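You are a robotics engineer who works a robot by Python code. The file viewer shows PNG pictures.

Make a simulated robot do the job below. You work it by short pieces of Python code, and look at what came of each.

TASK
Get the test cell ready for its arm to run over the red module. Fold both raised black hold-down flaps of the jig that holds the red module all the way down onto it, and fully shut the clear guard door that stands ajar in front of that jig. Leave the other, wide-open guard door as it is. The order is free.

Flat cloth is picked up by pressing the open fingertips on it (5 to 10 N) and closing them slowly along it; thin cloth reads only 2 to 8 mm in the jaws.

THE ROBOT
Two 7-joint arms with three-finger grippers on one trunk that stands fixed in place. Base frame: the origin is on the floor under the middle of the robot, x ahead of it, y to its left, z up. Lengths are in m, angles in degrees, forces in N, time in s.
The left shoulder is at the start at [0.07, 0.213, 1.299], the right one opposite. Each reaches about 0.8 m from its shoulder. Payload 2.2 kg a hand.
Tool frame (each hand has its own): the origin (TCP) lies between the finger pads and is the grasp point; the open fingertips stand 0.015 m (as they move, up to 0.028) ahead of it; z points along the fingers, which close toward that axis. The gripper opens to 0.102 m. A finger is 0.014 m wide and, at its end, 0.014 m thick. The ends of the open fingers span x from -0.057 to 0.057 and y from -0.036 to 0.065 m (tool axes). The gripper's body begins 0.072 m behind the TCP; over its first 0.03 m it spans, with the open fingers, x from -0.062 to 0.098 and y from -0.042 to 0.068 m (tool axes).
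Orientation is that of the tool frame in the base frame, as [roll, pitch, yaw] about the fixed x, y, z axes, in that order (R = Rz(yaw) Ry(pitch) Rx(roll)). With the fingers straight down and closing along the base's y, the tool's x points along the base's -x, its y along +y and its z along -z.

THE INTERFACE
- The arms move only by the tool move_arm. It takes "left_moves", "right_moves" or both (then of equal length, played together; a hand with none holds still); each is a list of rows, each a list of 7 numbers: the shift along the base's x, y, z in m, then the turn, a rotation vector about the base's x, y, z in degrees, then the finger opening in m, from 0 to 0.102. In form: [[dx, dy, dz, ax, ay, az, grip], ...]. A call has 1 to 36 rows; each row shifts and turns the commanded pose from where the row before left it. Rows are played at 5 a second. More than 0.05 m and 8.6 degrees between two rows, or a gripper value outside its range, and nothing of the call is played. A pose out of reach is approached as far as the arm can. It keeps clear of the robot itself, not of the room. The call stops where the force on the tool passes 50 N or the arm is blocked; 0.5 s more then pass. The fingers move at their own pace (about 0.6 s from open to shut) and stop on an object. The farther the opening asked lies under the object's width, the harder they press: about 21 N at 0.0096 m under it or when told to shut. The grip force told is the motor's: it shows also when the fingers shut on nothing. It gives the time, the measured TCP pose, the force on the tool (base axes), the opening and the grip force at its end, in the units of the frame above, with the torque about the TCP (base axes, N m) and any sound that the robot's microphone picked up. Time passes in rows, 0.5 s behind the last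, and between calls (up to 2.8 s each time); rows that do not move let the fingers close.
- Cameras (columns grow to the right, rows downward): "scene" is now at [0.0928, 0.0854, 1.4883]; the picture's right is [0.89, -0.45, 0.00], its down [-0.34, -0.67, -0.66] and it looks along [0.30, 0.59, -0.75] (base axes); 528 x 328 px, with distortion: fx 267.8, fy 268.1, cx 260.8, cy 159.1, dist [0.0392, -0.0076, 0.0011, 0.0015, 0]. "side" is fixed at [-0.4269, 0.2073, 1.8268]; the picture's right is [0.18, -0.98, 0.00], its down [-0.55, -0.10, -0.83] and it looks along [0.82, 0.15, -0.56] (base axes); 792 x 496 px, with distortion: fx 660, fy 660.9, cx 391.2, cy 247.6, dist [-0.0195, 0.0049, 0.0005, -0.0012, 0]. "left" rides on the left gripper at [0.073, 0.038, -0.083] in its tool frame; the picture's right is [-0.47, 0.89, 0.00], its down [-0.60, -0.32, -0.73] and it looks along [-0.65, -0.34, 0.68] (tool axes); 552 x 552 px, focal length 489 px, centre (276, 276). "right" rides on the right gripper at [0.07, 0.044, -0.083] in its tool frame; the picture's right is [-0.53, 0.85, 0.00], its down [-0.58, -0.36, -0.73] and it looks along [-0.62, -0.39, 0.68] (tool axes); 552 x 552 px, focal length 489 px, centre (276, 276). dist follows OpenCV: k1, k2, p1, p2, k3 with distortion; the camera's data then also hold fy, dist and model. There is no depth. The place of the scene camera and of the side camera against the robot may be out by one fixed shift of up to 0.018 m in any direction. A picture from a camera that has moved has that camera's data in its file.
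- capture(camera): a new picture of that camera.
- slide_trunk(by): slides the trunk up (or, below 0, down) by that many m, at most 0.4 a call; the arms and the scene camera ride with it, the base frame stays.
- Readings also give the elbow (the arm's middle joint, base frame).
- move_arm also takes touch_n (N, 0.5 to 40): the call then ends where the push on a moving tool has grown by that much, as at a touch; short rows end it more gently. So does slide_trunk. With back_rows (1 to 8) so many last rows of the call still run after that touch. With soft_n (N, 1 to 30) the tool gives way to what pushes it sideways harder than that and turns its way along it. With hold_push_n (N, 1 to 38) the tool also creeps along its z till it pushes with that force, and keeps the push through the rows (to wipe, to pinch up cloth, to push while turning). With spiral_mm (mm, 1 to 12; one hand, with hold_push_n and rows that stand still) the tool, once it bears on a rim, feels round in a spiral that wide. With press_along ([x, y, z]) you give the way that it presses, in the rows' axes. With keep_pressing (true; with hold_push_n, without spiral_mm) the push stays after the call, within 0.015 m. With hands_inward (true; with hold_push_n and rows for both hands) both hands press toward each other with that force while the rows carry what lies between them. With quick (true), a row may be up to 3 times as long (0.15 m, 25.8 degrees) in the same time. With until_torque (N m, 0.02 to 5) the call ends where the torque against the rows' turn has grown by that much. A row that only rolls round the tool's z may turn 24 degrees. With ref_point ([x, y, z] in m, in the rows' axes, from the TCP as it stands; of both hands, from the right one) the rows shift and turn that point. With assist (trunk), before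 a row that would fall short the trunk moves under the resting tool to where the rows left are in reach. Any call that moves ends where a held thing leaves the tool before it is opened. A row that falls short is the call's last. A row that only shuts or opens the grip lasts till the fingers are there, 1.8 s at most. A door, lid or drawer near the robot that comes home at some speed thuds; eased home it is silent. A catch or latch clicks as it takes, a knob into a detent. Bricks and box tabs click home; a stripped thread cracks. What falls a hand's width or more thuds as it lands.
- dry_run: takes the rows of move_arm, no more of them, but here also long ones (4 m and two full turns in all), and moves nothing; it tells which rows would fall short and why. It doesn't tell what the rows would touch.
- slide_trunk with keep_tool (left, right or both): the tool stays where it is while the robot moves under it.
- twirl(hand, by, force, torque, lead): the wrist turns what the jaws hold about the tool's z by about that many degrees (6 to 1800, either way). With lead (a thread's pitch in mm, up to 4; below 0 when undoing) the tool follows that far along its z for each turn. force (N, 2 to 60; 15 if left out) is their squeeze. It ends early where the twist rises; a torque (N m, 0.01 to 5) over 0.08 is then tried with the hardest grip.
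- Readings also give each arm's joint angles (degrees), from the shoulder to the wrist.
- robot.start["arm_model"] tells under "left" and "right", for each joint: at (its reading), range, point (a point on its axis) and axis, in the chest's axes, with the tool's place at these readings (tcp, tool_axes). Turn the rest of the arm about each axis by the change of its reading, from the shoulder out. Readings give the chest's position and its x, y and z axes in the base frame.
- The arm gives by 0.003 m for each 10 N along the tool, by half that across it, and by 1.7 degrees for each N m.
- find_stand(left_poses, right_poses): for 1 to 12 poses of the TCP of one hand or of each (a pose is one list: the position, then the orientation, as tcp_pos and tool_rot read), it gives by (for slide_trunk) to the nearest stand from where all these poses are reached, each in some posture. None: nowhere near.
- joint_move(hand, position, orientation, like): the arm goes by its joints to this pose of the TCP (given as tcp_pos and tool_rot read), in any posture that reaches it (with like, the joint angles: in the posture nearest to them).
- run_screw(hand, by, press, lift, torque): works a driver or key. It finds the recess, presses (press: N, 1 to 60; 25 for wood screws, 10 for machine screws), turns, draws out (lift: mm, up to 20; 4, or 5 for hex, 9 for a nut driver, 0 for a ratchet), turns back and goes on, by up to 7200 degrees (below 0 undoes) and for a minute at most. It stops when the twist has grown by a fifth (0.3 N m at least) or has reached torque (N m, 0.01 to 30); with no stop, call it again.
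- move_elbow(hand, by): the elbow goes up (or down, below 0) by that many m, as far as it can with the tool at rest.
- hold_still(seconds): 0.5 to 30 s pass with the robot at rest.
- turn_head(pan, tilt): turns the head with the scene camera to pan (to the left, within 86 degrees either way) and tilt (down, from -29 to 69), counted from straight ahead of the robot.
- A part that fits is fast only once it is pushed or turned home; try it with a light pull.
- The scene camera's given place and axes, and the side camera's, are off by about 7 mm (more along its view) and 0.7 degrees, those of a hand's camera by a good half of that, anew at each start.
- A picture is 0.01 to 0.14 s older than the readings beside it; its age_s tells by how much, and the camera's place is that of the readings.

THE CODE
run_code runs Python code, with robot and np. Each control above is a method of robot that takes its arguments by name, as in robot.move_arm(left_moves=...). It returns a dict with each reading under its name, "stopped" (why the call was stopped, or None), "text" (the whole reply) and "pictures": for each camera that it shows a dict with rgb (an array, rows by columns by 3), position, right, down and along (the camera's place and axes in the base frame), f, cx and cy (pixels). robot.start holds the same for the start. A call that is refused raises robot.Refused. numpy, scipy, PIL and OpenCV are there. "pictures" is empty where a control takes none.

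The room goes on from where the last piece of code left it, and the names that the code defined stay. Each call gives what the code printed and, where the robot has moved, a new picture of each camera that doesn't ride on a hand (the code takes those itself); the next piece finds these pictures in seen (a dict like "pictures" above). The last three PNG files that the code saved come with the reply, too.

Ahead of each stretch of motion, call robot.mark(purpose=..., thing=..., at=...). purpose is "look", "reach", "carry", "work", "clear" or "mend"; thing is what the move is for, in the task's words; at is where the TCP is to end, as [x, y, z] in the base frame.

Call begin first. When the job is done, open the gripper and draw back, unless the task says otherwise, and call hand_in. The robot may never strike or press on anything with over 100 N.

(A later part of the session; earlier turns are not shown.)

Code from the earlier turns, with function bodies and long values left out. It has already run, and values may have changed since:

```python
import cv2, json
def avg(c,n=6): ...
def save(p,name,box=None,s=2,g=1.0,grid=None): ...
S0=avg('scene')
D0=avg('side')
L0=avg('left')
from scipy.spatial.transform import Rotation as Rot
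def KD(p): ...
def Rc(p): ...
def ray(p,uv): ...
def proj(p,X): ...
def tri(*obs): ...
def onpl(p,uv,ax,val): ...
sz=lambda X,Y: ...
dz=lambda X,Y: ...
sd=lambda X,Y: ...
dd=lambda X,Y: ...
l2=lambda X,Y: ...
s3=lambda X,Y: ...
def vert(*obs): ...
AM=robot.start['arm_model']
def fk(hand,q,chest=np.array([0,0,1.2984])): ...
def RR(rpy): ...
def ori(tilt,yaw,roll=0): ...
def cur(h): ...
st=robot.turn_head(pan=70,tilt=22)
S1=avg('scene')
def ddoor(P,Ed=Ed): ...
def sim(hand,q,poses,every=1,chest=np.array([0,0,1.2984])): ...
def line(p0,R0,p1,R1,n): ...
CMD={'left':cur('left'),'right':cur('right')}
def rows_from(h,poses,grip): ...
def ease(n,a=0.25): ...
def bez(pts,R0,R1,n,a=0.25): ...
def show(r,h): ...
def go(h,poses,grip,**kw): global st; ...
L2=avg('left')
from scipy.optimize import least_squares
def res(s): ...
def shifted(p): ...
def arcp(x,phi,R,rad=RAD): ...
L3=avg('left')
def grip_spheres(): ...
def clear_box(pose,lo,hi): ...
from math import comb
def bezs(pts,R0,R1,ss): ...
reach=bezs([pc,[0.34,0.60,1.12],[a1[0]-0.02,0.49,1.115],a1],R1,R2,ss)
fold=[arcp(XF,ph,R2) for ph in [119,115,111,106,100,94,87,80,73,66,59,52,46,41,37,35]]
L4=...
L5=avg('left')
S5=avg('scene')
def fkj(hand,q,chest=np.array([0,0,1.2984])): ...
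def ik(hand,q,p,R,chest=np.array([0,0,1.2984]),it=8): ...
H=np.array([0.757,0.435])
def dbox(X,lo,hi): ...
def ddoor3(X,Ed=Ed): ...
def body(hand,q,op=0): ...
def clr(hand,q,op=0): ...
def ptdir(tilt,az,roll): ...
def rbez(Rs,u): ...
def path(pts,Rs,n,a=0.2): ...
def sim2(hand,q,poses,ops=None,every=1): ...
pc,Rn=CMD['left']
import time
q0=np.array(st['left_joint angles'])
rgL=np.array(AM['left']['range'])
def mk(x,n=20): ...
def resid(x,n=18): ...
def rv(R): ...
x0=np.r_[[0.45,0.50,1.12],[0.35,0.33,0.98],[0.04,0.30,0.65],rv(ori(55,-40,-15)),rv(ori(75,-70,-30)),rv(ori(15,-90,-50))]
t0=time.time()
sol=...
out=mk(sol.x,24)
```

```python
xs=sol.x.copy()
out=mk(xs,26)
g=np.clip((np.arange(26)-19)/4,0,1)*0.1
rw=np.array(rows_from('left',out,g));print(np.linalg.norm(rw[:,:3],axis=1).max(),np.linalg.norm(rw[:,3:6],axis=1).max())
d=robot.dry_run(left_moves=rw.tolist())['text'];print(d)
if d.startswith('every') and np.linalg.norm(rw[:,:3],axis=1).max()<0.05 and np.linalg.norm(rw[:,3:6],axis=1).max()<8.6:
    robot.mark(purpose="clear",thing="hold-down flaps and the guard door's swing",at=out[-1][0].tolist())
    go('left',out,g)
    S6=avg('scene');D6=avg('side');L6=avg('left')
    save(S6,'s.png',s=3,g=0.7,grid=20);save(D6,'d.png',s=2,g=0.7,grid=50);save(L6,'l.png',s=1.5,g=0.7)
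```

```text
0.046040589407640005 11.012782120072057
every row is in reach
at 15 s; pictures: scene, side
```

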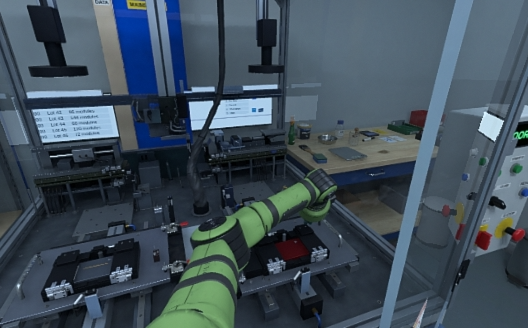

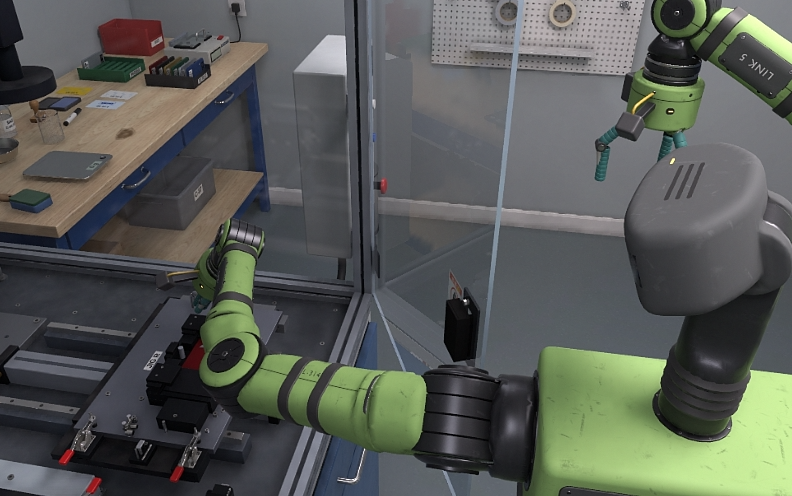

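```python
def path2(pts,Rs,n,a=0.2,w=0.3):
    pts=np.array(pts,float);k=len(pts)-1;u=np.linspace(0,1,200)
    C=sum(comb(k,i)*((1-u)**(k-i)*u**i)[:,None]*pts[i] for i in range(k+1))
    Ru=[rbez(Rs,x) for x in u]
    da=np.array([(b*a_.inv()).magnitude() for a_,b in zip(Ru[:-1],Ru[1:])])
    L=np.r_[0,np.cumsum(np.hypot(np.linalg.norm(np.diff(C,axis=0),axis=1),w*da))];L/=L[-1]
    return [(np.array([np.interp(s,L,C[:,j]) for j in range(3)]),rbez(Rs,np.interp(s,L,u))) for s in ease(n,a)]
n=28
out=path2([pc,xs[0:3],xs[3:6],xs[6:9]],[Rn]+[Rot.from_rotvec(xs[9+3*i:12+3*i]*4)*Rn for i in range(3)],n,a=0.15)
g=np.clip((np.arange(n)-(n-6))/4,0,1)*0.1
rw=np.array(rows_from('left',out,g));print(np.linalg.norm(rw[:,:3],axis=1).max(),np.linalg.norm(rw[:,3:6],axis=1).max())
sim2('left',q0,out,ops=g*10,every=3)
d=robot.dry_run(left_moves=rw.tolist())['text'];print(d)
if d.startswith('every') and np.linalg.norm(rw[:,:3],axis=1).max()<0.05 and np.linalg.norm(rw[:,3:6],axis=1).max()<8.6:
    robot.mark(purpose="clear",thing="hold-down flaps and the guard door's swing",at=out[-1][0].tolist())
    go('left',out,g)
    S6=avg('scene');D6=avg('side');L6=avg('left')
    save(S6,'s.png',s=3,g=0.7,grid=20);save(D6,'d.png',s=2,g=0.7,grid=50);save(L6,'l.png',s=1.5,g=0.7)
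```

```text
0.04519399302455777 7.188808411757763
0 [0.472 0.705 1.079] [ 38.  70. -24.  66.  42. -75. -37.] el [0.16 0.49 1.23] wr [0.42 0.59 1.25] e0.000 {'door': 0.081, 'table': 0.159, 'jig': 0.024, 'trunk': 0.219}
3 [0.516 0.679 1.091] [ 33.  70. -21.  73.  41. -65. -29.] el [0.15 0.49 1.22] wr [0.42 0.57 1.25] e0.000 {'door': 0.082, 'table': 0.172, 'jig': 0.037, 'trunk': 0.219}
6 [0.566 0.612 1.105] [ 19.  70. -17.  87.  26. -48.  -8.] el [0.13 0.49 1.2 ] wr [0.41 0.51 1.21] e0.000 {'door': 0.087, 'table': 0.188, 'jig': 0.053, 'trunk': 0.219}
9 [0.538 0.513 1.09 ] [ -9.  70.  -4. 109.  -5. -44.  16.] el [0.08 0.5  1.19] wr [0.35 0.43 1.15] e0.000 {'door': 0.1, 'table': 0.165, 'jig': 0.054, 'trunk': 0.22}
12 [0.449 0.431 1.044] [-37.  64.   5. 128. -28. -50.  20.] el [0.01 0.49 1.18] wr [0.26 0.36 1.1 ] e0.000 {'door': 0.072, 'table': 0.121, 'jig': 0.066, 'trunk': 0.197}
15 [0.349 0.37  0.983] [-53.  54.  -1. 135. -48. -51.  18.] el [-0.06  0.46  1.17] wr [0.16 0.31 1.06] e0.000 {'door': 0.061, 'table': 0.078, 'jig': 0.105, 'trunk': 0.117}
18 [0.248 0.323 0.907] [-61.  43. -13. 130. -70. -49.  22.] el [-0.11  0.41  1.16] wr [0.06 0.27 1.  ] e0.000 {'door': 0.06, 'table': 0.05, 'jig': 0.134, 'trunk': 0.075}
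21 [0.152 0.288 0.818] [-61.  35. -24. 112. -87. -48.  34.] el [-0.14  0.38  1.15] wr [-0.02  0.24  0.94] e0.000 {'door': 0.097, 'table': 0.051, 'jig': 0.156, 'trunk': 0.047}
24 [0.072 0.268 0.72 ] [-53.  28. -33.  86. -99. -48.  54.] el [-0.13  0.34  1.11] wr [-0.08  0.23  0.86] e0.000 {'door': 0.143, 'table': 0.066, 'jig': 0.168, 'trunk': 0.036}
27 [0.045 0.263 0.681] [ -47.   26.  -38.   73. -104.  -48.   65.] el [-0.12  0.33  1.09] wr [-0.1   0.23  0.83] e0.000 {'door': 0.139, 'table': 0.053, 'jig': 0.175, 'trunk': 0.035}
every row is in reach
t 21.4 stopped None
left_tcp_pos: [0.0452, 0.2634, 0.6807]
left_tool_rot: [134.2, 6.5, 108.0]
left_contact_force: [-0.2, -0.2, -0.9]
left_ft_torque: [-0.01, 0.0, 0.0]
left_width: 0.0973
left_gripper_force: 0.0
left_joint angles: [-48.2, 24.1, -35.1, 72.3, -107.3, -47.0, 66.1]
left_elbow: [-0.1207, 0.3197, 1.0968]
left joints allow a turn about the tool's z of: [260.0, -100.0]
chest position: [0.0004, -0.0006, 1.2997]
at 21 s; pictures: scene, side, s.png, d.png, l.png
```

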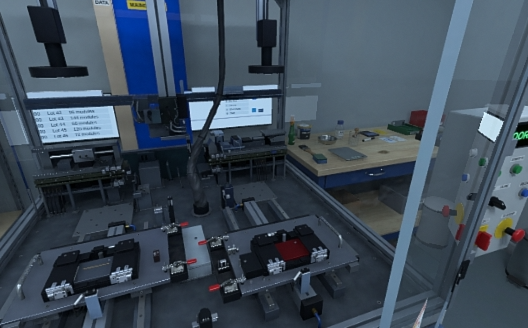

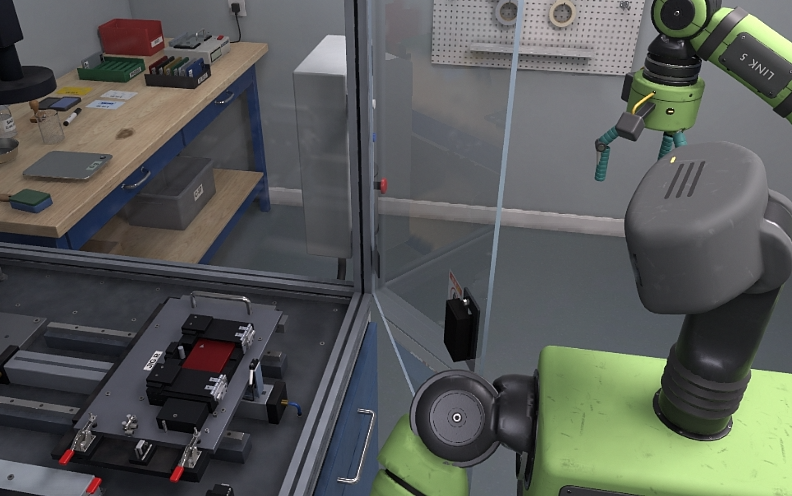

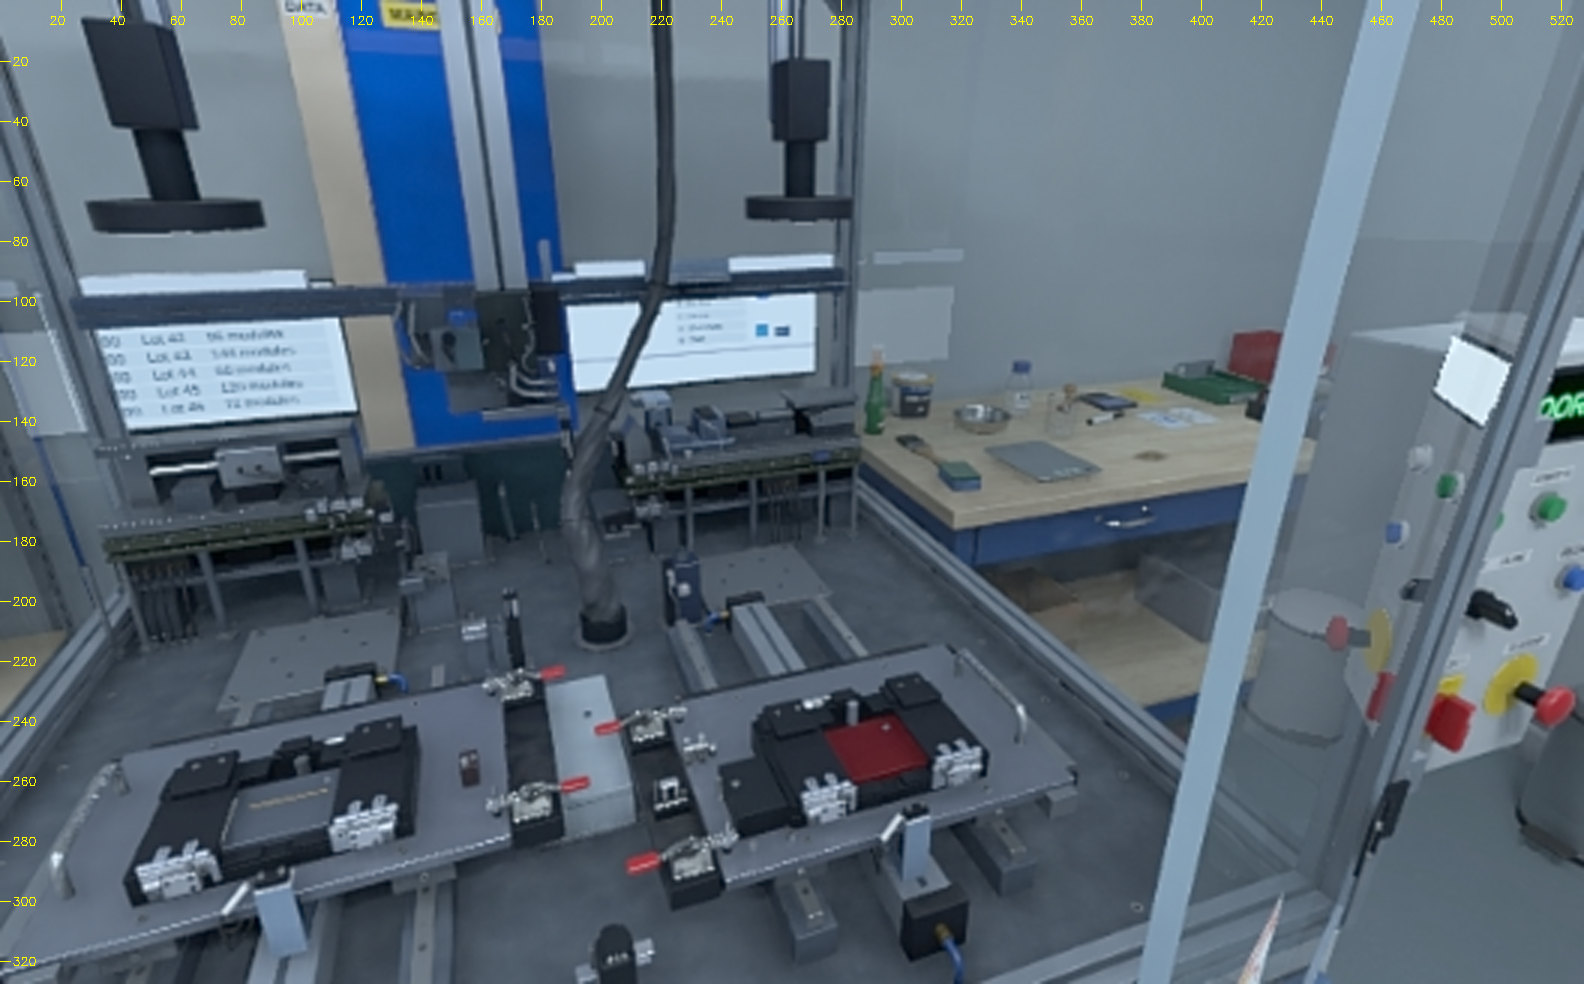

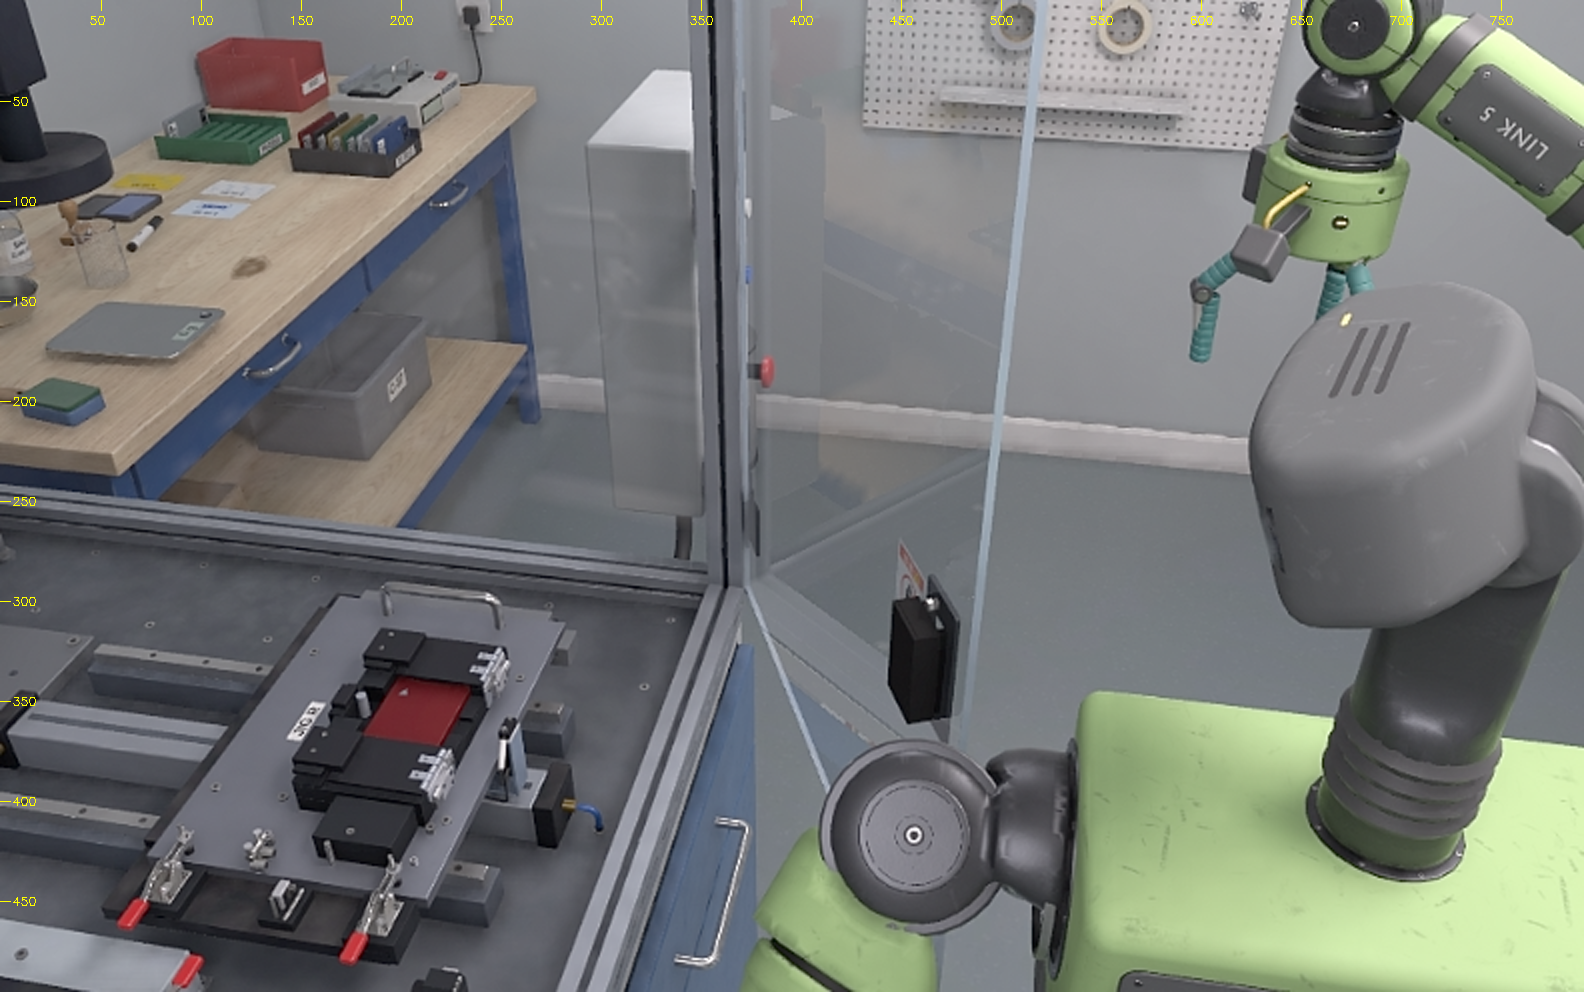

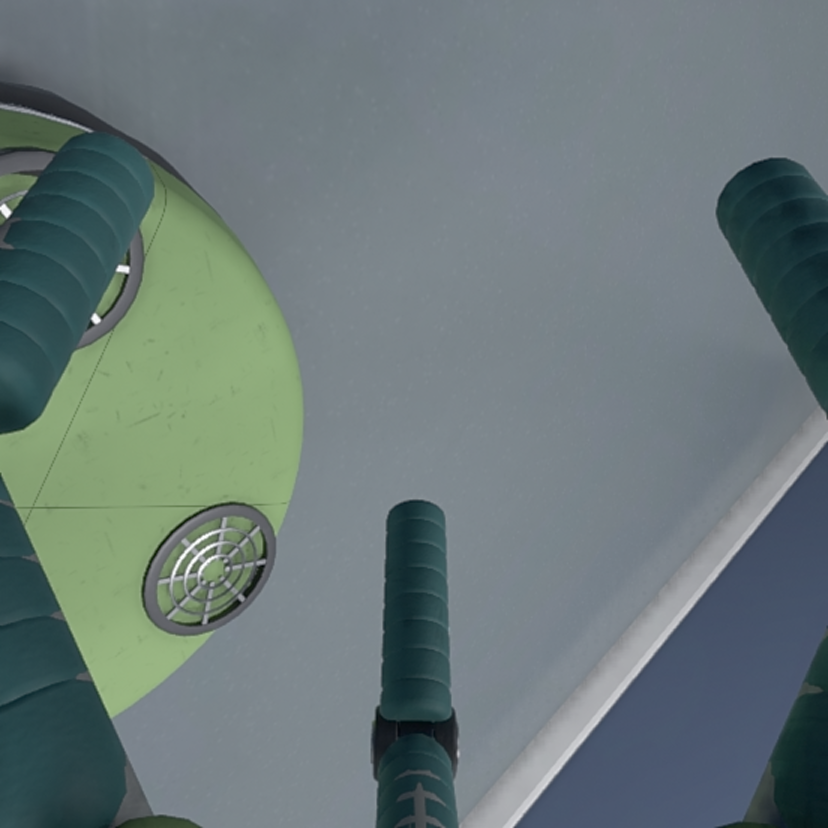

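```python
SH2=np.array([0.0,-0.016,0.017])
print('hinge corner',*tri((S0,sd(612,408)),(D6,l2(748,590))))
print('hinge top',*tri((S6,s3(1398,782)),(D6,l2(757,508))))
print('edge',vert((S6,s3(1275,450)),(D6,dd(667,0))))
print('catch',*tri((S6,s3(645,948)),(D6,l2(455,990))))
for uv in [(748,590),(597,990),(670,790)]: print(onpl(D6,l2(*uv),2,0.875))
H=np.array([0.755,0.431]);Ed=np.array([0.209,0.186])
ang0=np.degrees(np.arctan2(*(H-Ed)[::-1]));print('angle',ang0,np.linalg.norm(H-Ed))
RP,ZP=0.47,1.36
def dpose(a,off=0.0):
    t=np.radians(a);u=np.array([-np.cos(t),-np.sin(t),0]);nn=np.array([-np.sin(t),np.cos(t),0])
    R=ori(68,4+a*0.6)
    C=np.r_[H,ZP]+RP*u-nn*(0.003+0.007+off)
    return (C-R.apply([0,0.008,0.018]),R)
pr,Rr=CMD['right']
pre=dpose(ang0,0.02)
reachR=path2([pr,dpose(ang0,0.11)[0],pre[0]],[Rr,pre[1]],14,a=0.22)
angs=[ang0+x for x in (1.7,0.9,0.1,-0.8)]+list(np.arange(ang0-2.1,6.5,-1.5))+[5.8,4.8,4.0,3.4,3.0]
push=[dpose(a) for a in angs]
print(np.round(angs,1))
q=sim('right',st['right_joint angles'],reachR+push+[dpose(0),dpose(-1)],every=2)
rw=np.array(rows_from('right',reachR+push,0));print(np.linalg.norm(rw[:,:3],axis=1).max(),np.linalg.norm(rw[:,3:6],axis=1).max())
print(robot.dry_run(right_moves=rows_from('right',reachR+push[::2]+[dpose(-2)],0))['text'])
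save(D6,'d.png',box=(190,230,430,496),s=4,g=0.6,grid=20)
```

```text
hinge corner [0.7702 0.4623 0.8632] [0.0092, 0.0092]
hinge top [0.7556 0.4492 1.0246] [0.0186, 0.0186]
edge [0.2096 0.2018]
catch [0.1391 0.5627 0.9678] [0.0043, 0.0043]
[0.7693 0.464  0.875 ]
[0.2174 0.4804 0.875 ]
[0.4465 0.476  0.875 ]
angle 24.166629842985483 0.598448828221762
[25.9 25.1 24.3 23.4 22.1 20.6 19.1 17.6 16.1 14.6 13.1 11.6 10.1  8.6
  7.1  5.8  4.8  4.   3.4  3. ]
0 [0.413 0.007 1.431] [ 134.    4.  -88.   59.  -52.  114. -116.] el [ 0.287 -0.207  1.51 ] wr [0.413 0.004 1.644] err 0.000 door 0.411 0.262 0.259
2 [0.405 0.031 1.415] [ 131.    7.  -85.   66.  -50.  106. -112.] el [ 0.297 -0.223  1.499] wr [ 0.411 -0.001  1.626] err 0.000 door 0.421 0.266 0.234
4 [0.394 0.067 1.395] [ 126.   11.  -82.   75.  -48.   93. -110.] el [ 0.312 -0.243  1.478] wr [ 0.409 -0.008  1.594] err 0.000 door 0.429 0.271 0.196
6 [0.381 0.102 1.379] [ 119.   14.  -79.   84.  -48.   80. -109.] el [ 0.328 -0.258  1.45 ] wr [ 0.408 -0.012  1.557] err 0.000 door 0.433 0.275 0.159
8 [0.368 0.136 1.367] [ 112.   15.  -76.   90.  -49.   66. -111.] el [ 0.344 -0.266  1.417] wr [ 0.408 -0.012  1.516] err 0.000 door 0.434 0.274 0.123
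10 [0.355 0.169 1.361] [ 104.   15.  -74.   95.  -51.   54. -115.] el [ 0.358 -0.264  1.379] wr [ 0.408 -0.005  1.472] err 0.000 door 0.433 0.268 0.087
12 [0.346 0.19  1.359] [  98.   13.  -72.   97.  -51.   46. -118.] el [ 0.365 -0.257  1.35 ] wr [0.408 0.003 1.443] err 0.000 door 0.431 0.260 0.064
14 [0.343 0.198 1.359] [  97.   12.  -72.   96.  -51.   46. -120.] el [ 0.367 -0.248  1.345] wr [0.409 0.012 1.439] err 0.000 door 0.429 0.253 0.055
16 [0.337 0.21  1.359] [  98.   10.  -73.   97.  -52.   44. -118.] el [ 0.367 -0.241  1.351] wr [0.4   0.022 1.439] err 0.000 door 0.426 0.240 0.042
18 [0.329 0.226 1.359] [ 100.    8.  -75.   97.  -54.   40. -114.] el [ 0.366 -0.23   1.36 ] wr [0.388 0.037 1.439] err 0.000 door 0.423 0.221 0.024
20 [0.319 0.249 1.359] [ 103.    5.  -77.   96.  -57.   36. -109.] el [ 0.363 -0.214  1.374] wr [0.372 0.058 1.439] err 0.000 door 0.415 0.196 0.000
22 [0.311 0.272 1.359] [ 106.    2.  -80.   95.  -59.   32. -104.] el [ 0.359 -0.195  1.388] wr [0.357 0.08  1.439] err 0.000 door 0.406 0.170 0.003
24 [0.303 0.296 1.359] [ 110.   -2.  -82.   93.  -61.   28. -100.] el [ 0.352 -0.175  1.402] wr [0.344 0.102 1.439] err 0.000 door 0.393 0.145 0.006
26 [0.297 0.32  1.359] [113.  -6. -85.  90. -62.  25. -95.] el [ 0.343 -0.154  1.415] wr [0.332 0.125 1.439] err 0.000 door 0.376 0.119 0.010
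28 [0.293 0.344 1.359] [116. -10. -87.  87. -63.  22. -92.] el [ 0.332 -0.132  1.426] wr [0.321 0.148 1.439] err 0.000 door 0.356 0.094 0.009
30 [0.29  0.362 1.359] [118. -14. -88.  83. -64.  21. -89.] el [ 0.323 -0.114  1.432] wr [0.314 0.166 1.439] err 0.000 door 0.336 0.074 0.010
32 [0.288 0.374 1.359] [119. -16. -88.  81. -64.  20. -88.] el [ 0.317 -0.103  1.434] wr [0.309 0.177 1.439] err 0.000 door 0.324 0.063 0.001
34 [0.286 0.401 1.359] [121. -22. -89.  74. -64.  20. -85.] el [ 0.302 -0.076  1.436] wr [0.3   0.204 1.439] err 0.000 door 0.294 0.034 0.008
35 [0.286 0.41  1.359] [121. -22. -90.  75. -66.  19. -83.] el [ 0.301 -0.076  1.439] wr [0.298 0.204 1.438] err 0.008 door 0.293 0.033 0.009
0.021782171035715184 6.638734051273089
right hand would fall short: row 25 (row 25: the arm would meet the robot's body; short by 0.023 m and 2.0 degrees; no clear posture reaches the last pose from here; it does with the tool turned by [15.0, 1.0, 0.0] degrees about the base axes; with assist the robot looks for a place from which the rows are in reach)
at 21 s; pictures: scene, side, d.png
```

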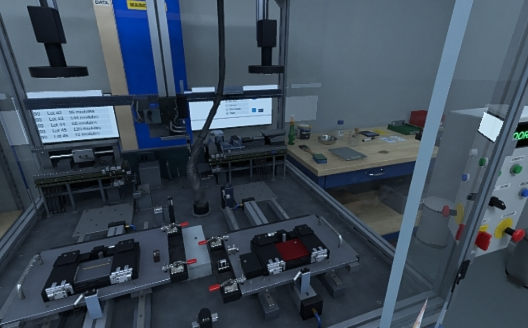

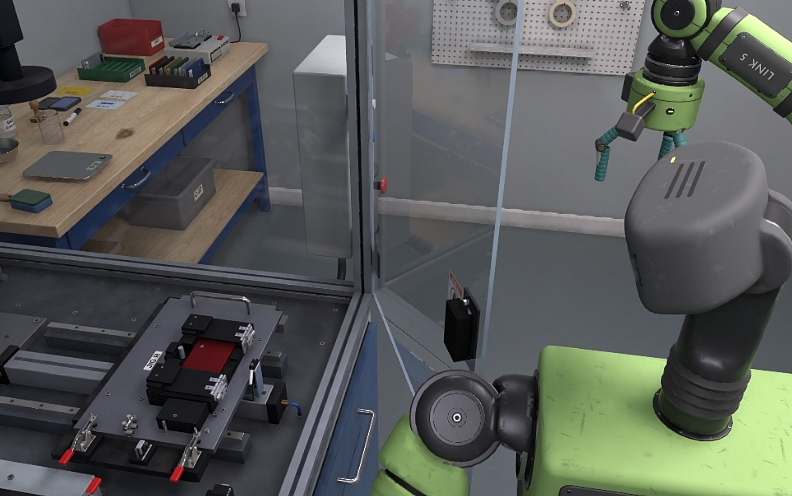

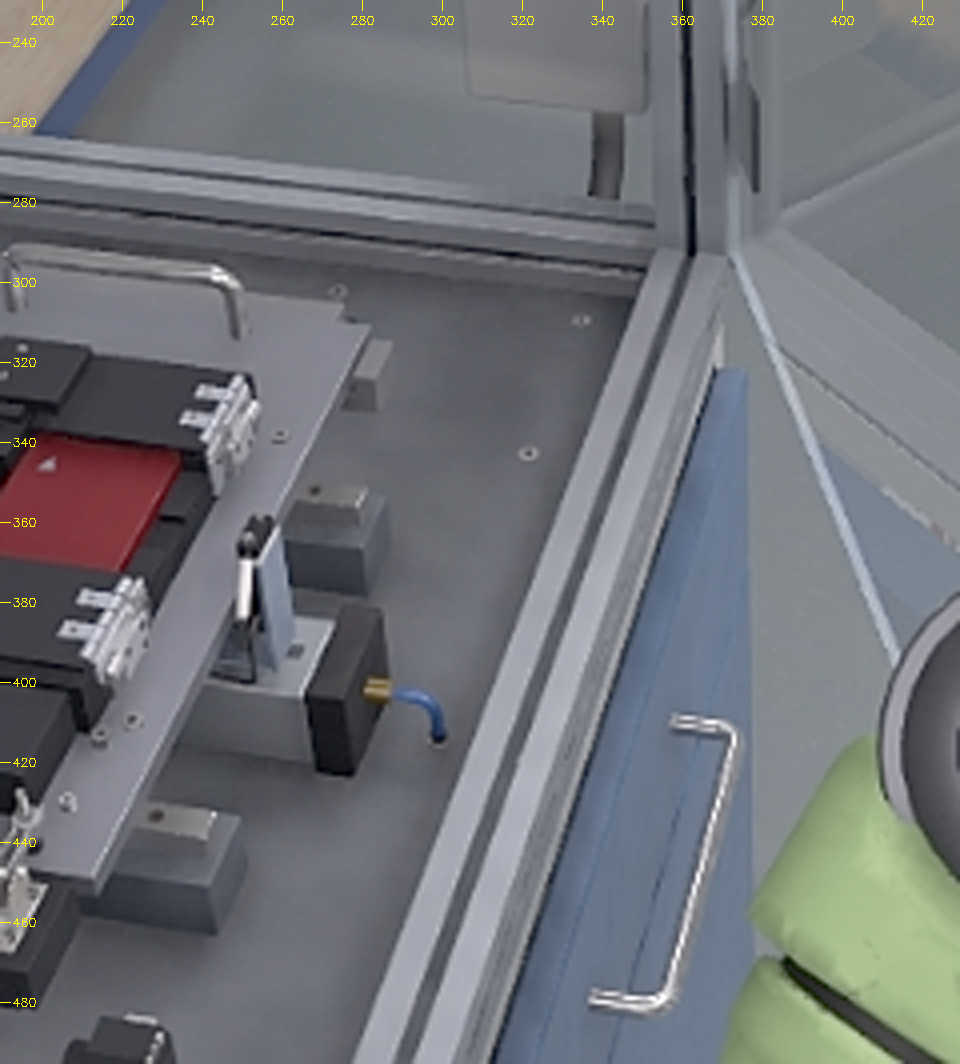

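```python
H=np.array([0.758,0.440]);Ed=np.array([0.209,0.186])
ang0=np.degrees(np.arctan2(*(H-Ed)[::-1]));print('angle',ang0)
def dpose(a,off=0.0):
    t=np.radians(a);u=np.array([-np.cos(t),-np.sin(t),0]);nn=np.array([-np.sin(t),np.cos(t),0])
    R=ori(TILT,YAW0+a*(20-YAW0)/25)
    C=np.r_[H,ZP]+RP*u-nn*(0.003+0.007+off)
    return (C-R.apply([0,0.008,0.018]),R)
for RP,ZP,TILT,YAW0 in [(0.47,1.36,85,4),(0.47,1.40,85,10),(0.42,1.36,85,4),(0.42,1.40,85,4),(0.42,1.40,85,12),(0.38,1.38,85,4),(0.42,1.30,85,4),(0.45,1.42,88,8),(0.38,1.30,85,0)]:
    pre=dpose(ang0,0.02)
    rr=path2([pr,dpose(ang0,0.11)[0],pre[0]],[Rr,pre[1]],14,a=0.22)
    aa=[22,18,14,10,7,4,2,1,0,-1,-2,-3,-4,-5]
    ps=rr+[dpose(a) for a in aa]
    print(RP,ZP,TILT,YAW0,robot.dry_run(right_moves=rows_from('right',ps,0))['text'][:150])
    q=np.array(st['right_joint angles'])
    for p,R in ps[:23]: q,e=ik('right',q,p,R)
    print('   ',q.round(0),round(e,4))
```

```text
angle 24.82806356914914
0.47 1.36 85 4 right hand would fall short: row 24, 25, 26, 27, 28 (row 24: the arm would meet the robot's body; short by 0.008 m and 1.0 degrees; no clear posture r
    [ 120.  -22. -100.   81.  -49.  -10.  -98.] 0.0002
0.47 1.4 85 10 right hand would fall short: row 25, 26, 27, 28 (row 25: joint 2 at its end (1 is at the shoulder); short by 0.008 m and 0.0 degrees; no clear posture
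    [ 106.  -22.  -82.   72.  -56.   12. -111.] 0.0002
0.42 1.36 85 4 right hand would fall short: row 26, 27, 28 (row 26: joint 2 at its end (1 is at the shoulder); short by 0.007 m and 1.0 degrees; no clear posture rea
    [ 103.  -21.  -89.   71.  -56.    6. -111.] 0.0002
0.42 1.4 85 4 right hand would fall short: row 25, 26, 27, 28 (row 25: the arm would meet the robot's body; short by 0.006 m and 1.0 degrees; no clear posture reach
    [ 107.  -21.  -85.   68.  -54.   10. -111.] 0.0002
0.42 1.4 85 12 right hand would fall short: row 24, 25, 26, 27, 28 (row 24: joint 2 at its end (1 is at the shoulder); short by 0.007 m and 0.0 degrees; no clear pos
    [ 109.  -23.  -89.   59.   -5.   21. -157.] 0.0024
0.38 1.38 85 4 right hand would fall short: row 25, 26, 27, 28 (row 25: joint 2 at its end (1 is at the shoulder); short by 0.006 m and 1.0 degrees; no clear posture
    [ 101.  -23.  -83.   59.  -42.   17. -131.] 0.0002
0.42 1.3 85 4 right hand would fall short: row 26, 27, 28 (row 26: joint 2 at its end (1 is at the shoulder); short by 0.008 m and 1.0 degrees; no clear posture rea
    [  96.  -21.  -93.   73.  -58.    2. -115.] 0.0002
0.45 1.42 88 8 right hand would fall short: row 25, 26, 27, 28 (row 25: joint 2 at its end (1 is at the shoulder); short by 0.008 m and 0.0 degrees; no clear posture
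    [ 106.  -22.  -81.   70.  -53.   11. -114.] 0.0002
0.38 1.3 85 0 right hand would fall short: row 26, 27, 28 (row 26: joint 2 at its end (1 is at the shoulder); short by 0.007 m and 1.0 degrees; no clear posture rea
    [  94.  -21.  -92.   67.  -56.    4. -119.] 0.0
at 21 s; pictures: scene, side
```

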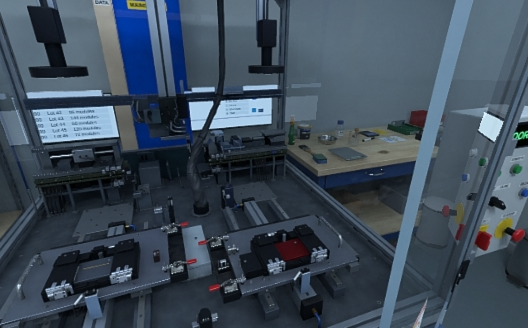

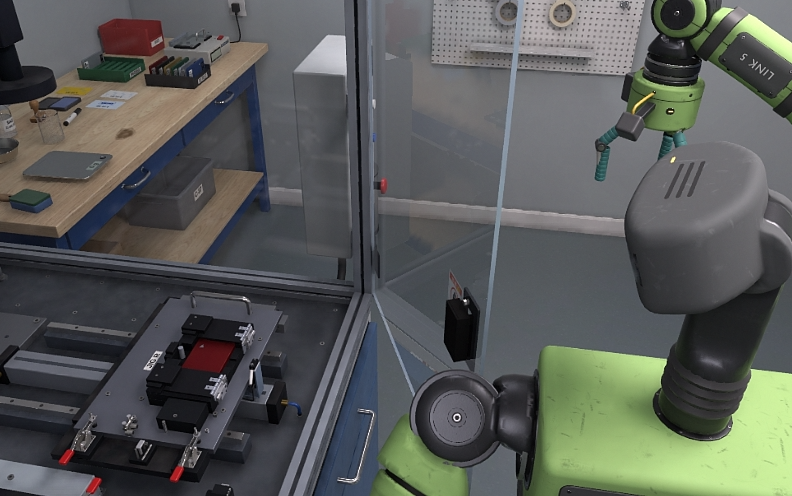

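```python
save(L0,'a.png',box=(380,0,552,260),s=5,g=0.6,grid=20)
save(L4,'b.png',box=(0,180,552,530),s=3,g=0.6,grid=20)
save(L2,'c.png',box=(0,140,500,530),s=3,g=0.6,grid=20)
print(*tri((L0,l2(930,330)),(L4,(505/1.5-.5,572/1.5-.5))))
for p in (L0,L2,L3,L4,L5): print(p['position'])
```

```text
[0.7477 0.445  0.9228] [0.0009, 0.0009]
[0.2215 0.3887 1.5659]
[0.2443 0.5503 1.2129]
[0.2514 0.7084 1.1706]
[0.3918 0.5734 1.1995]
[0.3946 0.7199 1.1701]
at 21 s; pictures: a.png, b.png, c.png
```

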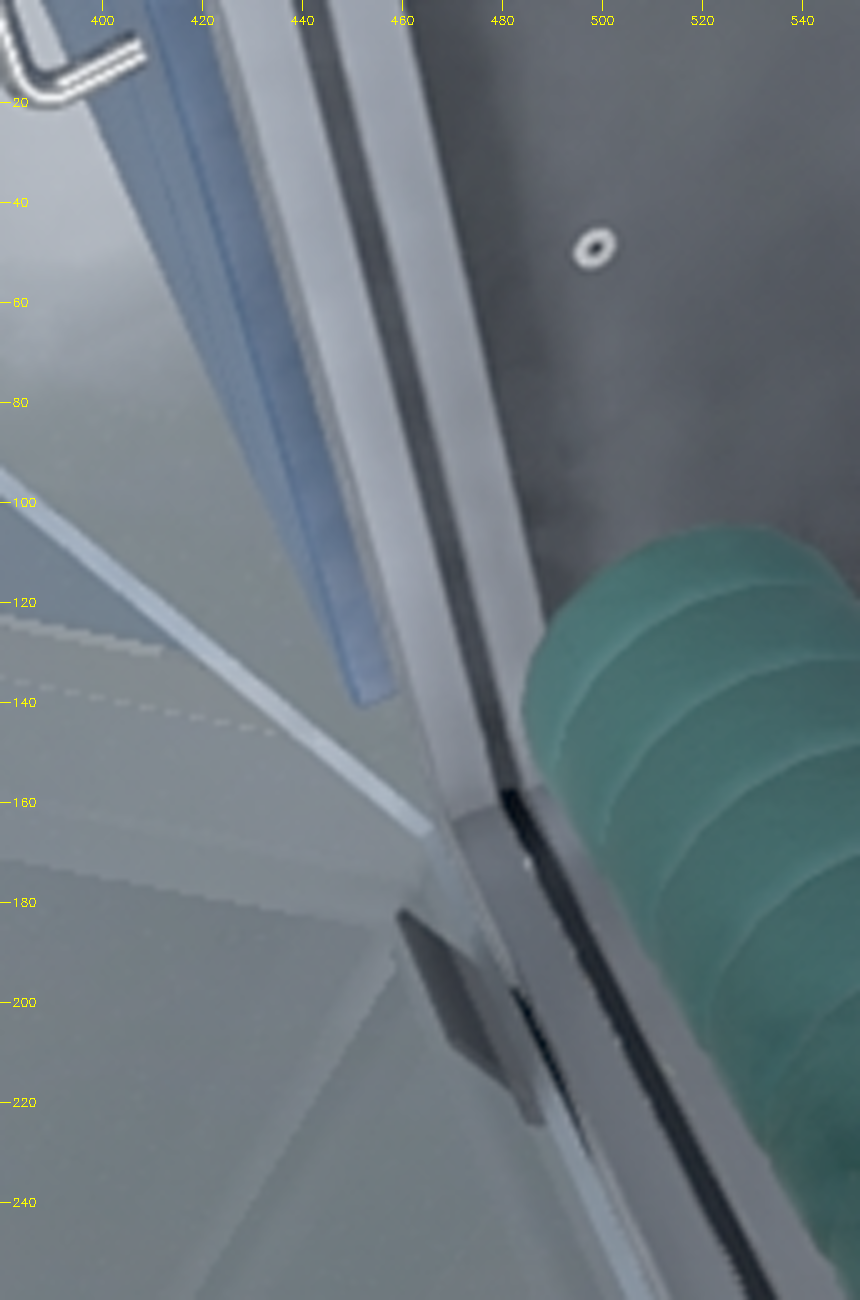

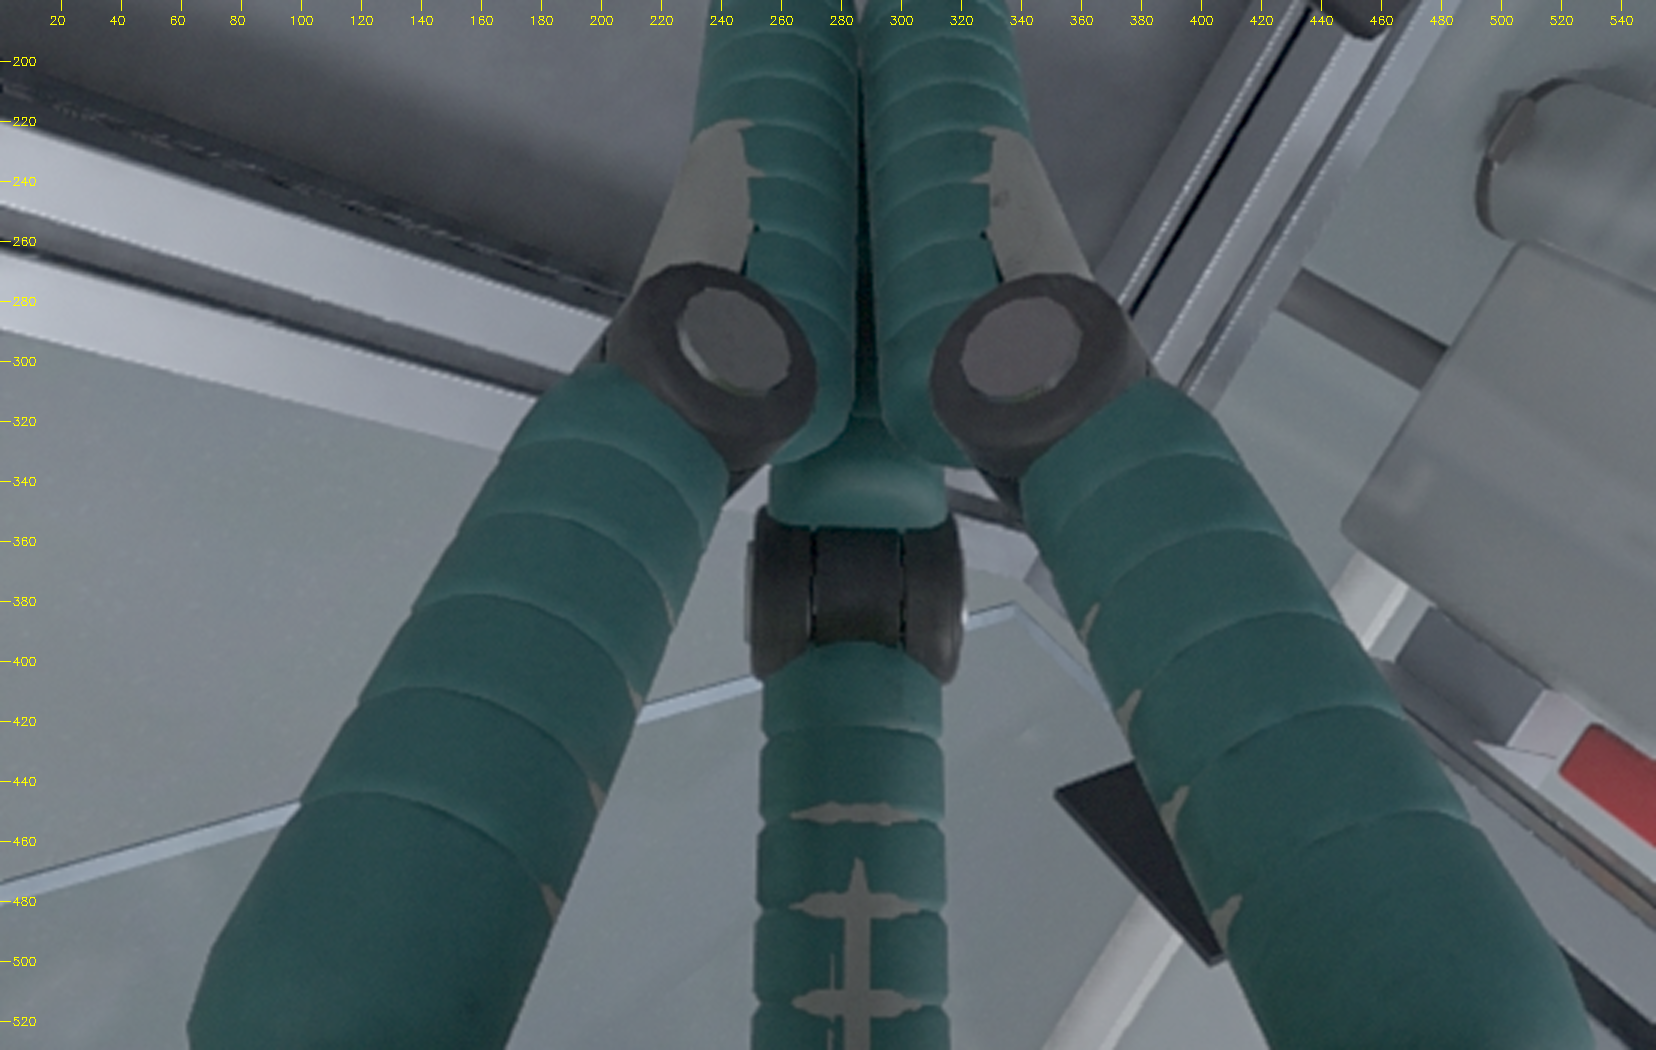

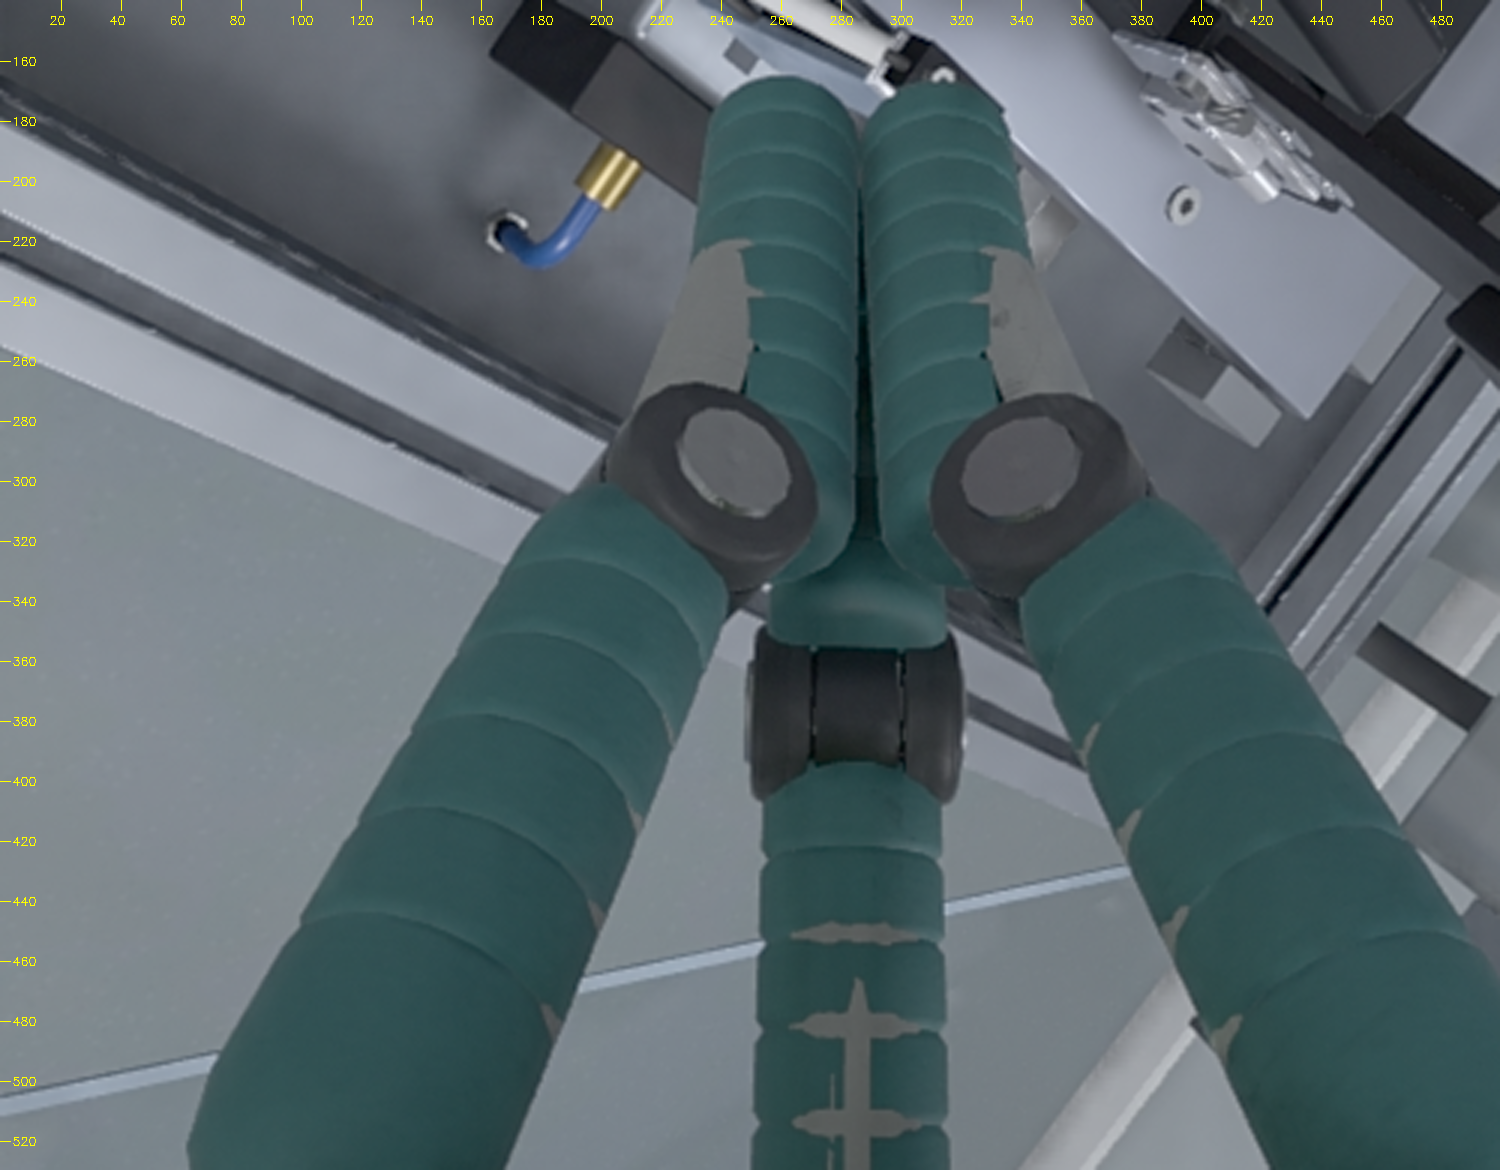

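```python
l15=lambda X,Y:(X/1.5-.5,Y/1.5-.5)
OB={
'tri':[(L2,l2(924,66)),(L5,l2(104,281)),(S0,sz(650,397)),(D0,dz(432,456))],
'lens':[(L2,l2(939,168)),(S0,sz(745,390)),(D0,dz(502,400))],
'magF':[(L2,l2(1017,202)),(S0,sz(817,328)),(D0,dz(500,318))],
'brass':[(L2,l2(404,398)),(S0,sz(826,962)),(D0,dz(925,795))],
'ps1':[(L2,l2(789,416)),(L4,l15(356,94)),(S0,sz(963,561)),(D0,dz(780,414))],
'pc':[(L2,l2(871,559)),(L4,l15(516,262)),(D0,dz(917,248))],
'ps2':[(L3,l2(856,475)),(L5,l2(531,121))],
'ps3':[(L3,l2(984,302)),(D0,dz(163,335)),(S0,sz(646,213))],
'doorc':[(L0,(464.7,165)),(L4,(337.8,382)),(D6,(373.5,293.5))],
'postc':[(L0,(470.2,163.5)),(L4,(341,372.5)),(D6,(370.8,293.5))],
'ts':[(L0,(498.3,48.8)),(D6,(321.6,342.8)),(S6,s3(1137,906))],
'Ntl':[(L2,l2(773,162)),(S0,sz(432,335)),(D0,dz(567,461))],
'Nth':[(L2,l2(920,360)),(S0,sz(580,295)),(D0,dz(622,357))],
'Fth':[(L4,l15(684,291)),(S0,sz(1060,163)),(D0,dz(797,66))],
'label':[(S0,sd(552,217)),(D0,dd(481,162)),(L0,l2(327,286)),(S6,s3(1282,893))],
'screw':[(S0,sz(165,594)),(D0,dz(270,873))],
}
keys=list(OB)
def kind(p): return 'L' if p['cx']==276 else ('S' if p['f']<300 else 'D')
def adj(p,x):
    k=kind(p);o={'L':0,'S':6,'D':12}[k];R=Rc(p)
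    q=dict(p);q['position']=np.array(p['position'])+R@x[o:o+3]+(x[18:21] if k!='L' else 0)
    M=R@Rot.from_rotvec(x[o+3:o+6]).as_matrix();q['right'],q['down'],q['along']=M.T;return q
rail=[(L0,(425,0)),(L0,(457,113)),(L4,(0,289)),(L4,(165,329.5)),(L2,(0,255)),(L2,(167,326.5)),(D6,(298.5,495)),(D6,(335,393))]
Ls=(np.array(robot.start['left_tcp_pos']),RR(robot.start['left_tool_rot']));Rs_=(np.array(robot.start['right_tcp_pos']),RR(robot.start['right_tool_rot']))
known=[(Ls,(0.05,-0.029,0.008),S1,s3(995,394),1.5),(Ls,(-0.05,-0.029,0.008),S1,s3(1240,368),1.5),(Ls,(0.05,-0.029,0.008),D0,l2(773,369),1),(Ls,(-0.05,-0.029,0.008),D0,l2(803,294),1),(Rs_,(0,0.058,0.008),D0,l2(1200,351),1),(Rs_,(-0.05,-0.029,0.008),D0,l2(1322,330),1),(Ls,(-0.05,-0.029,0.008),L0,l2(553,713),4),(Ls,(0.05,-0.029,0.008),L0,l2(121,245),6),(Ls,(0,0.058,0.008),L0,l2(1042,282),6)]
def rs(x):
    r=[]
    for i,k in enumerate(keys):
        for p,uv in OB[k]: r+=list((proj(adj(p,x),x[24+3*i:27+3*i])[0]-uv)/(1.0 if kind(p)=='L' else 0.5))
    for p,uv in rail:
        a,b=proj(adj(p,x),[[0.35,x[21]-0.4*x[23],x[22]],[0.75,x[21],x[22]]]);d=(b-a)/np.linalg.norm(b-a);w=np.array(uv)-a;r.append((d[0]*w[1]-d[1]*w[0])/1.0)
    for (P_,R_),a,p,uv,s in known: r+=list((proj(adj(p,x),P_+R_.apply(a))[0]-uv)/s)
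    r+=list(x[:21]/np.r_[[.003]*3,[.005]*3,[.005]*3,[.009]*3,[.005]*3,[.009]*3,[.01]*3])
    return np.array(r)
x0=np.r_[np.zeros(21),0.45,0.9,0,np.concatenate([tri(*OB[k])[0] for k in keys])]
ba=least_squares(rs,x0,loss='soft_l1',x_scale=0.003);X=ba.x
print(ba.cost,X[:21].reshape(-1,3),'rail y,z,yaw',X[21:24])
sd_=np.sqrt(np.diag(np.linalg.inv(ba.jac.T@ba.jac)));print(sd_[21:24])
for i,k in enumerate(keys): print(k,X[24+3*i:27+3*i])
print(np.abs(ba.fun).max(),ba.fun.round(1))
print('edge',vert((adj(S6,X),s3(1275,450)),(adj(D6,X),dd(667,0))))
```

```text
18.130091077743934 [[-0.0019  0.0012 -0.0044]
 [-0.0003  0.0004 -0.0013]
 [-0.0054 -0.0061  0.0043]
 [ 0.0085  0.008  -0.0039]
 [ 0.0013 -0.004   0.009 ]
 [ 0.0097  0.001  -0.0063]
 [ 0.0054 -0.0098  0.0011]] rail y,z,yaw [ 0.4527  0.9266 -0.0009]
[0.0016 0.0027 0.0036]
tri [0.4246 0.6994 1.0103]
lens [0.4507 0.6868 1.0127]
magF [0.4838 0.7011 1.0162]
brass [0.4035 0.5427 0.9169]
ps1 [0.4872 0.6128 0.9879]
pc [0.5771 0.5974 0.9859]
ps2 [0.4875 0.7611 0.9882]
ps3 [0.4866 0.8233 0.989 ]
doorc [0.7453 0.444  0.9273]
postc [0.7502 0.4517 0.9219]
ts [0.6082 0.5286 0.8857]
Ntl [0.308  0.5907 1.1298]
Nth [0.3467 0.5902 1.1311]
Fth [0.4842 0.591  1.1297]
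label [0.3331 0.2493 1.3038]
screw [0.2566 0.6711 1.0135]
1.7997444918318872 [-0.2 -0.9  0.2  0.5  0.1 -0.  -0.3  0.2  0.1 -0.2  0.1 -0.   0.3  0.2
  0.3 -0.1  0.1  0.2  0.3  0.2  0.1 -0.3 -0.3 -0.   0.7 -0.2 -0.  -0.4
 -0.2  0.2  0.7 -0.6 -0.2  0.   0.2 -0.5  0.1  1.  -0.6  0.6  0.2 -0.3
 -0.1  0.2 -0.2 -0.1  0.  -0.8 -0.3  0.3  0.1  0.6 -0.8 -0.2 -0.2 -0.5
 -0.6  0.5 -0.  -0.  -0.6  0.   0.1  0.2  0.1  0.  -0.2  0.  -0.1 -0.1
  0.1  0.2  0.2 -0.7  0.2 -0.1  0.2 -0.6  0.8  1.  -0.1  0.   0.4 -0.3
 -0.4  0.2 -1.3  0.7 -0.8 -1.3 -0.2  0.3  0.6  0.  -0.   0.1 -0.  -0.1
  1.2 -0.2  0.2 -0.3  0.3 -0.6 -1.   0.1  0.4 -0.9 -1.1 -0.8 -0.2 -0.9
 -0.6  0.   0.4  1.4  0.9  1.2  0.   0.2 -0.3  0.3  0.2 -0.2 -0.6  0.4
 -1.5 -0.1  0.1 -0.3 -1.1 -1.2  0.9  0.9  0.9 -0.4  0.3 -0.8  1.8  1.1
  0.1 -0.7  0.5 -1.   0.1]
edge [0.2045 0.1928]
at 21 s; pictures: none, as the robot has not moved
```

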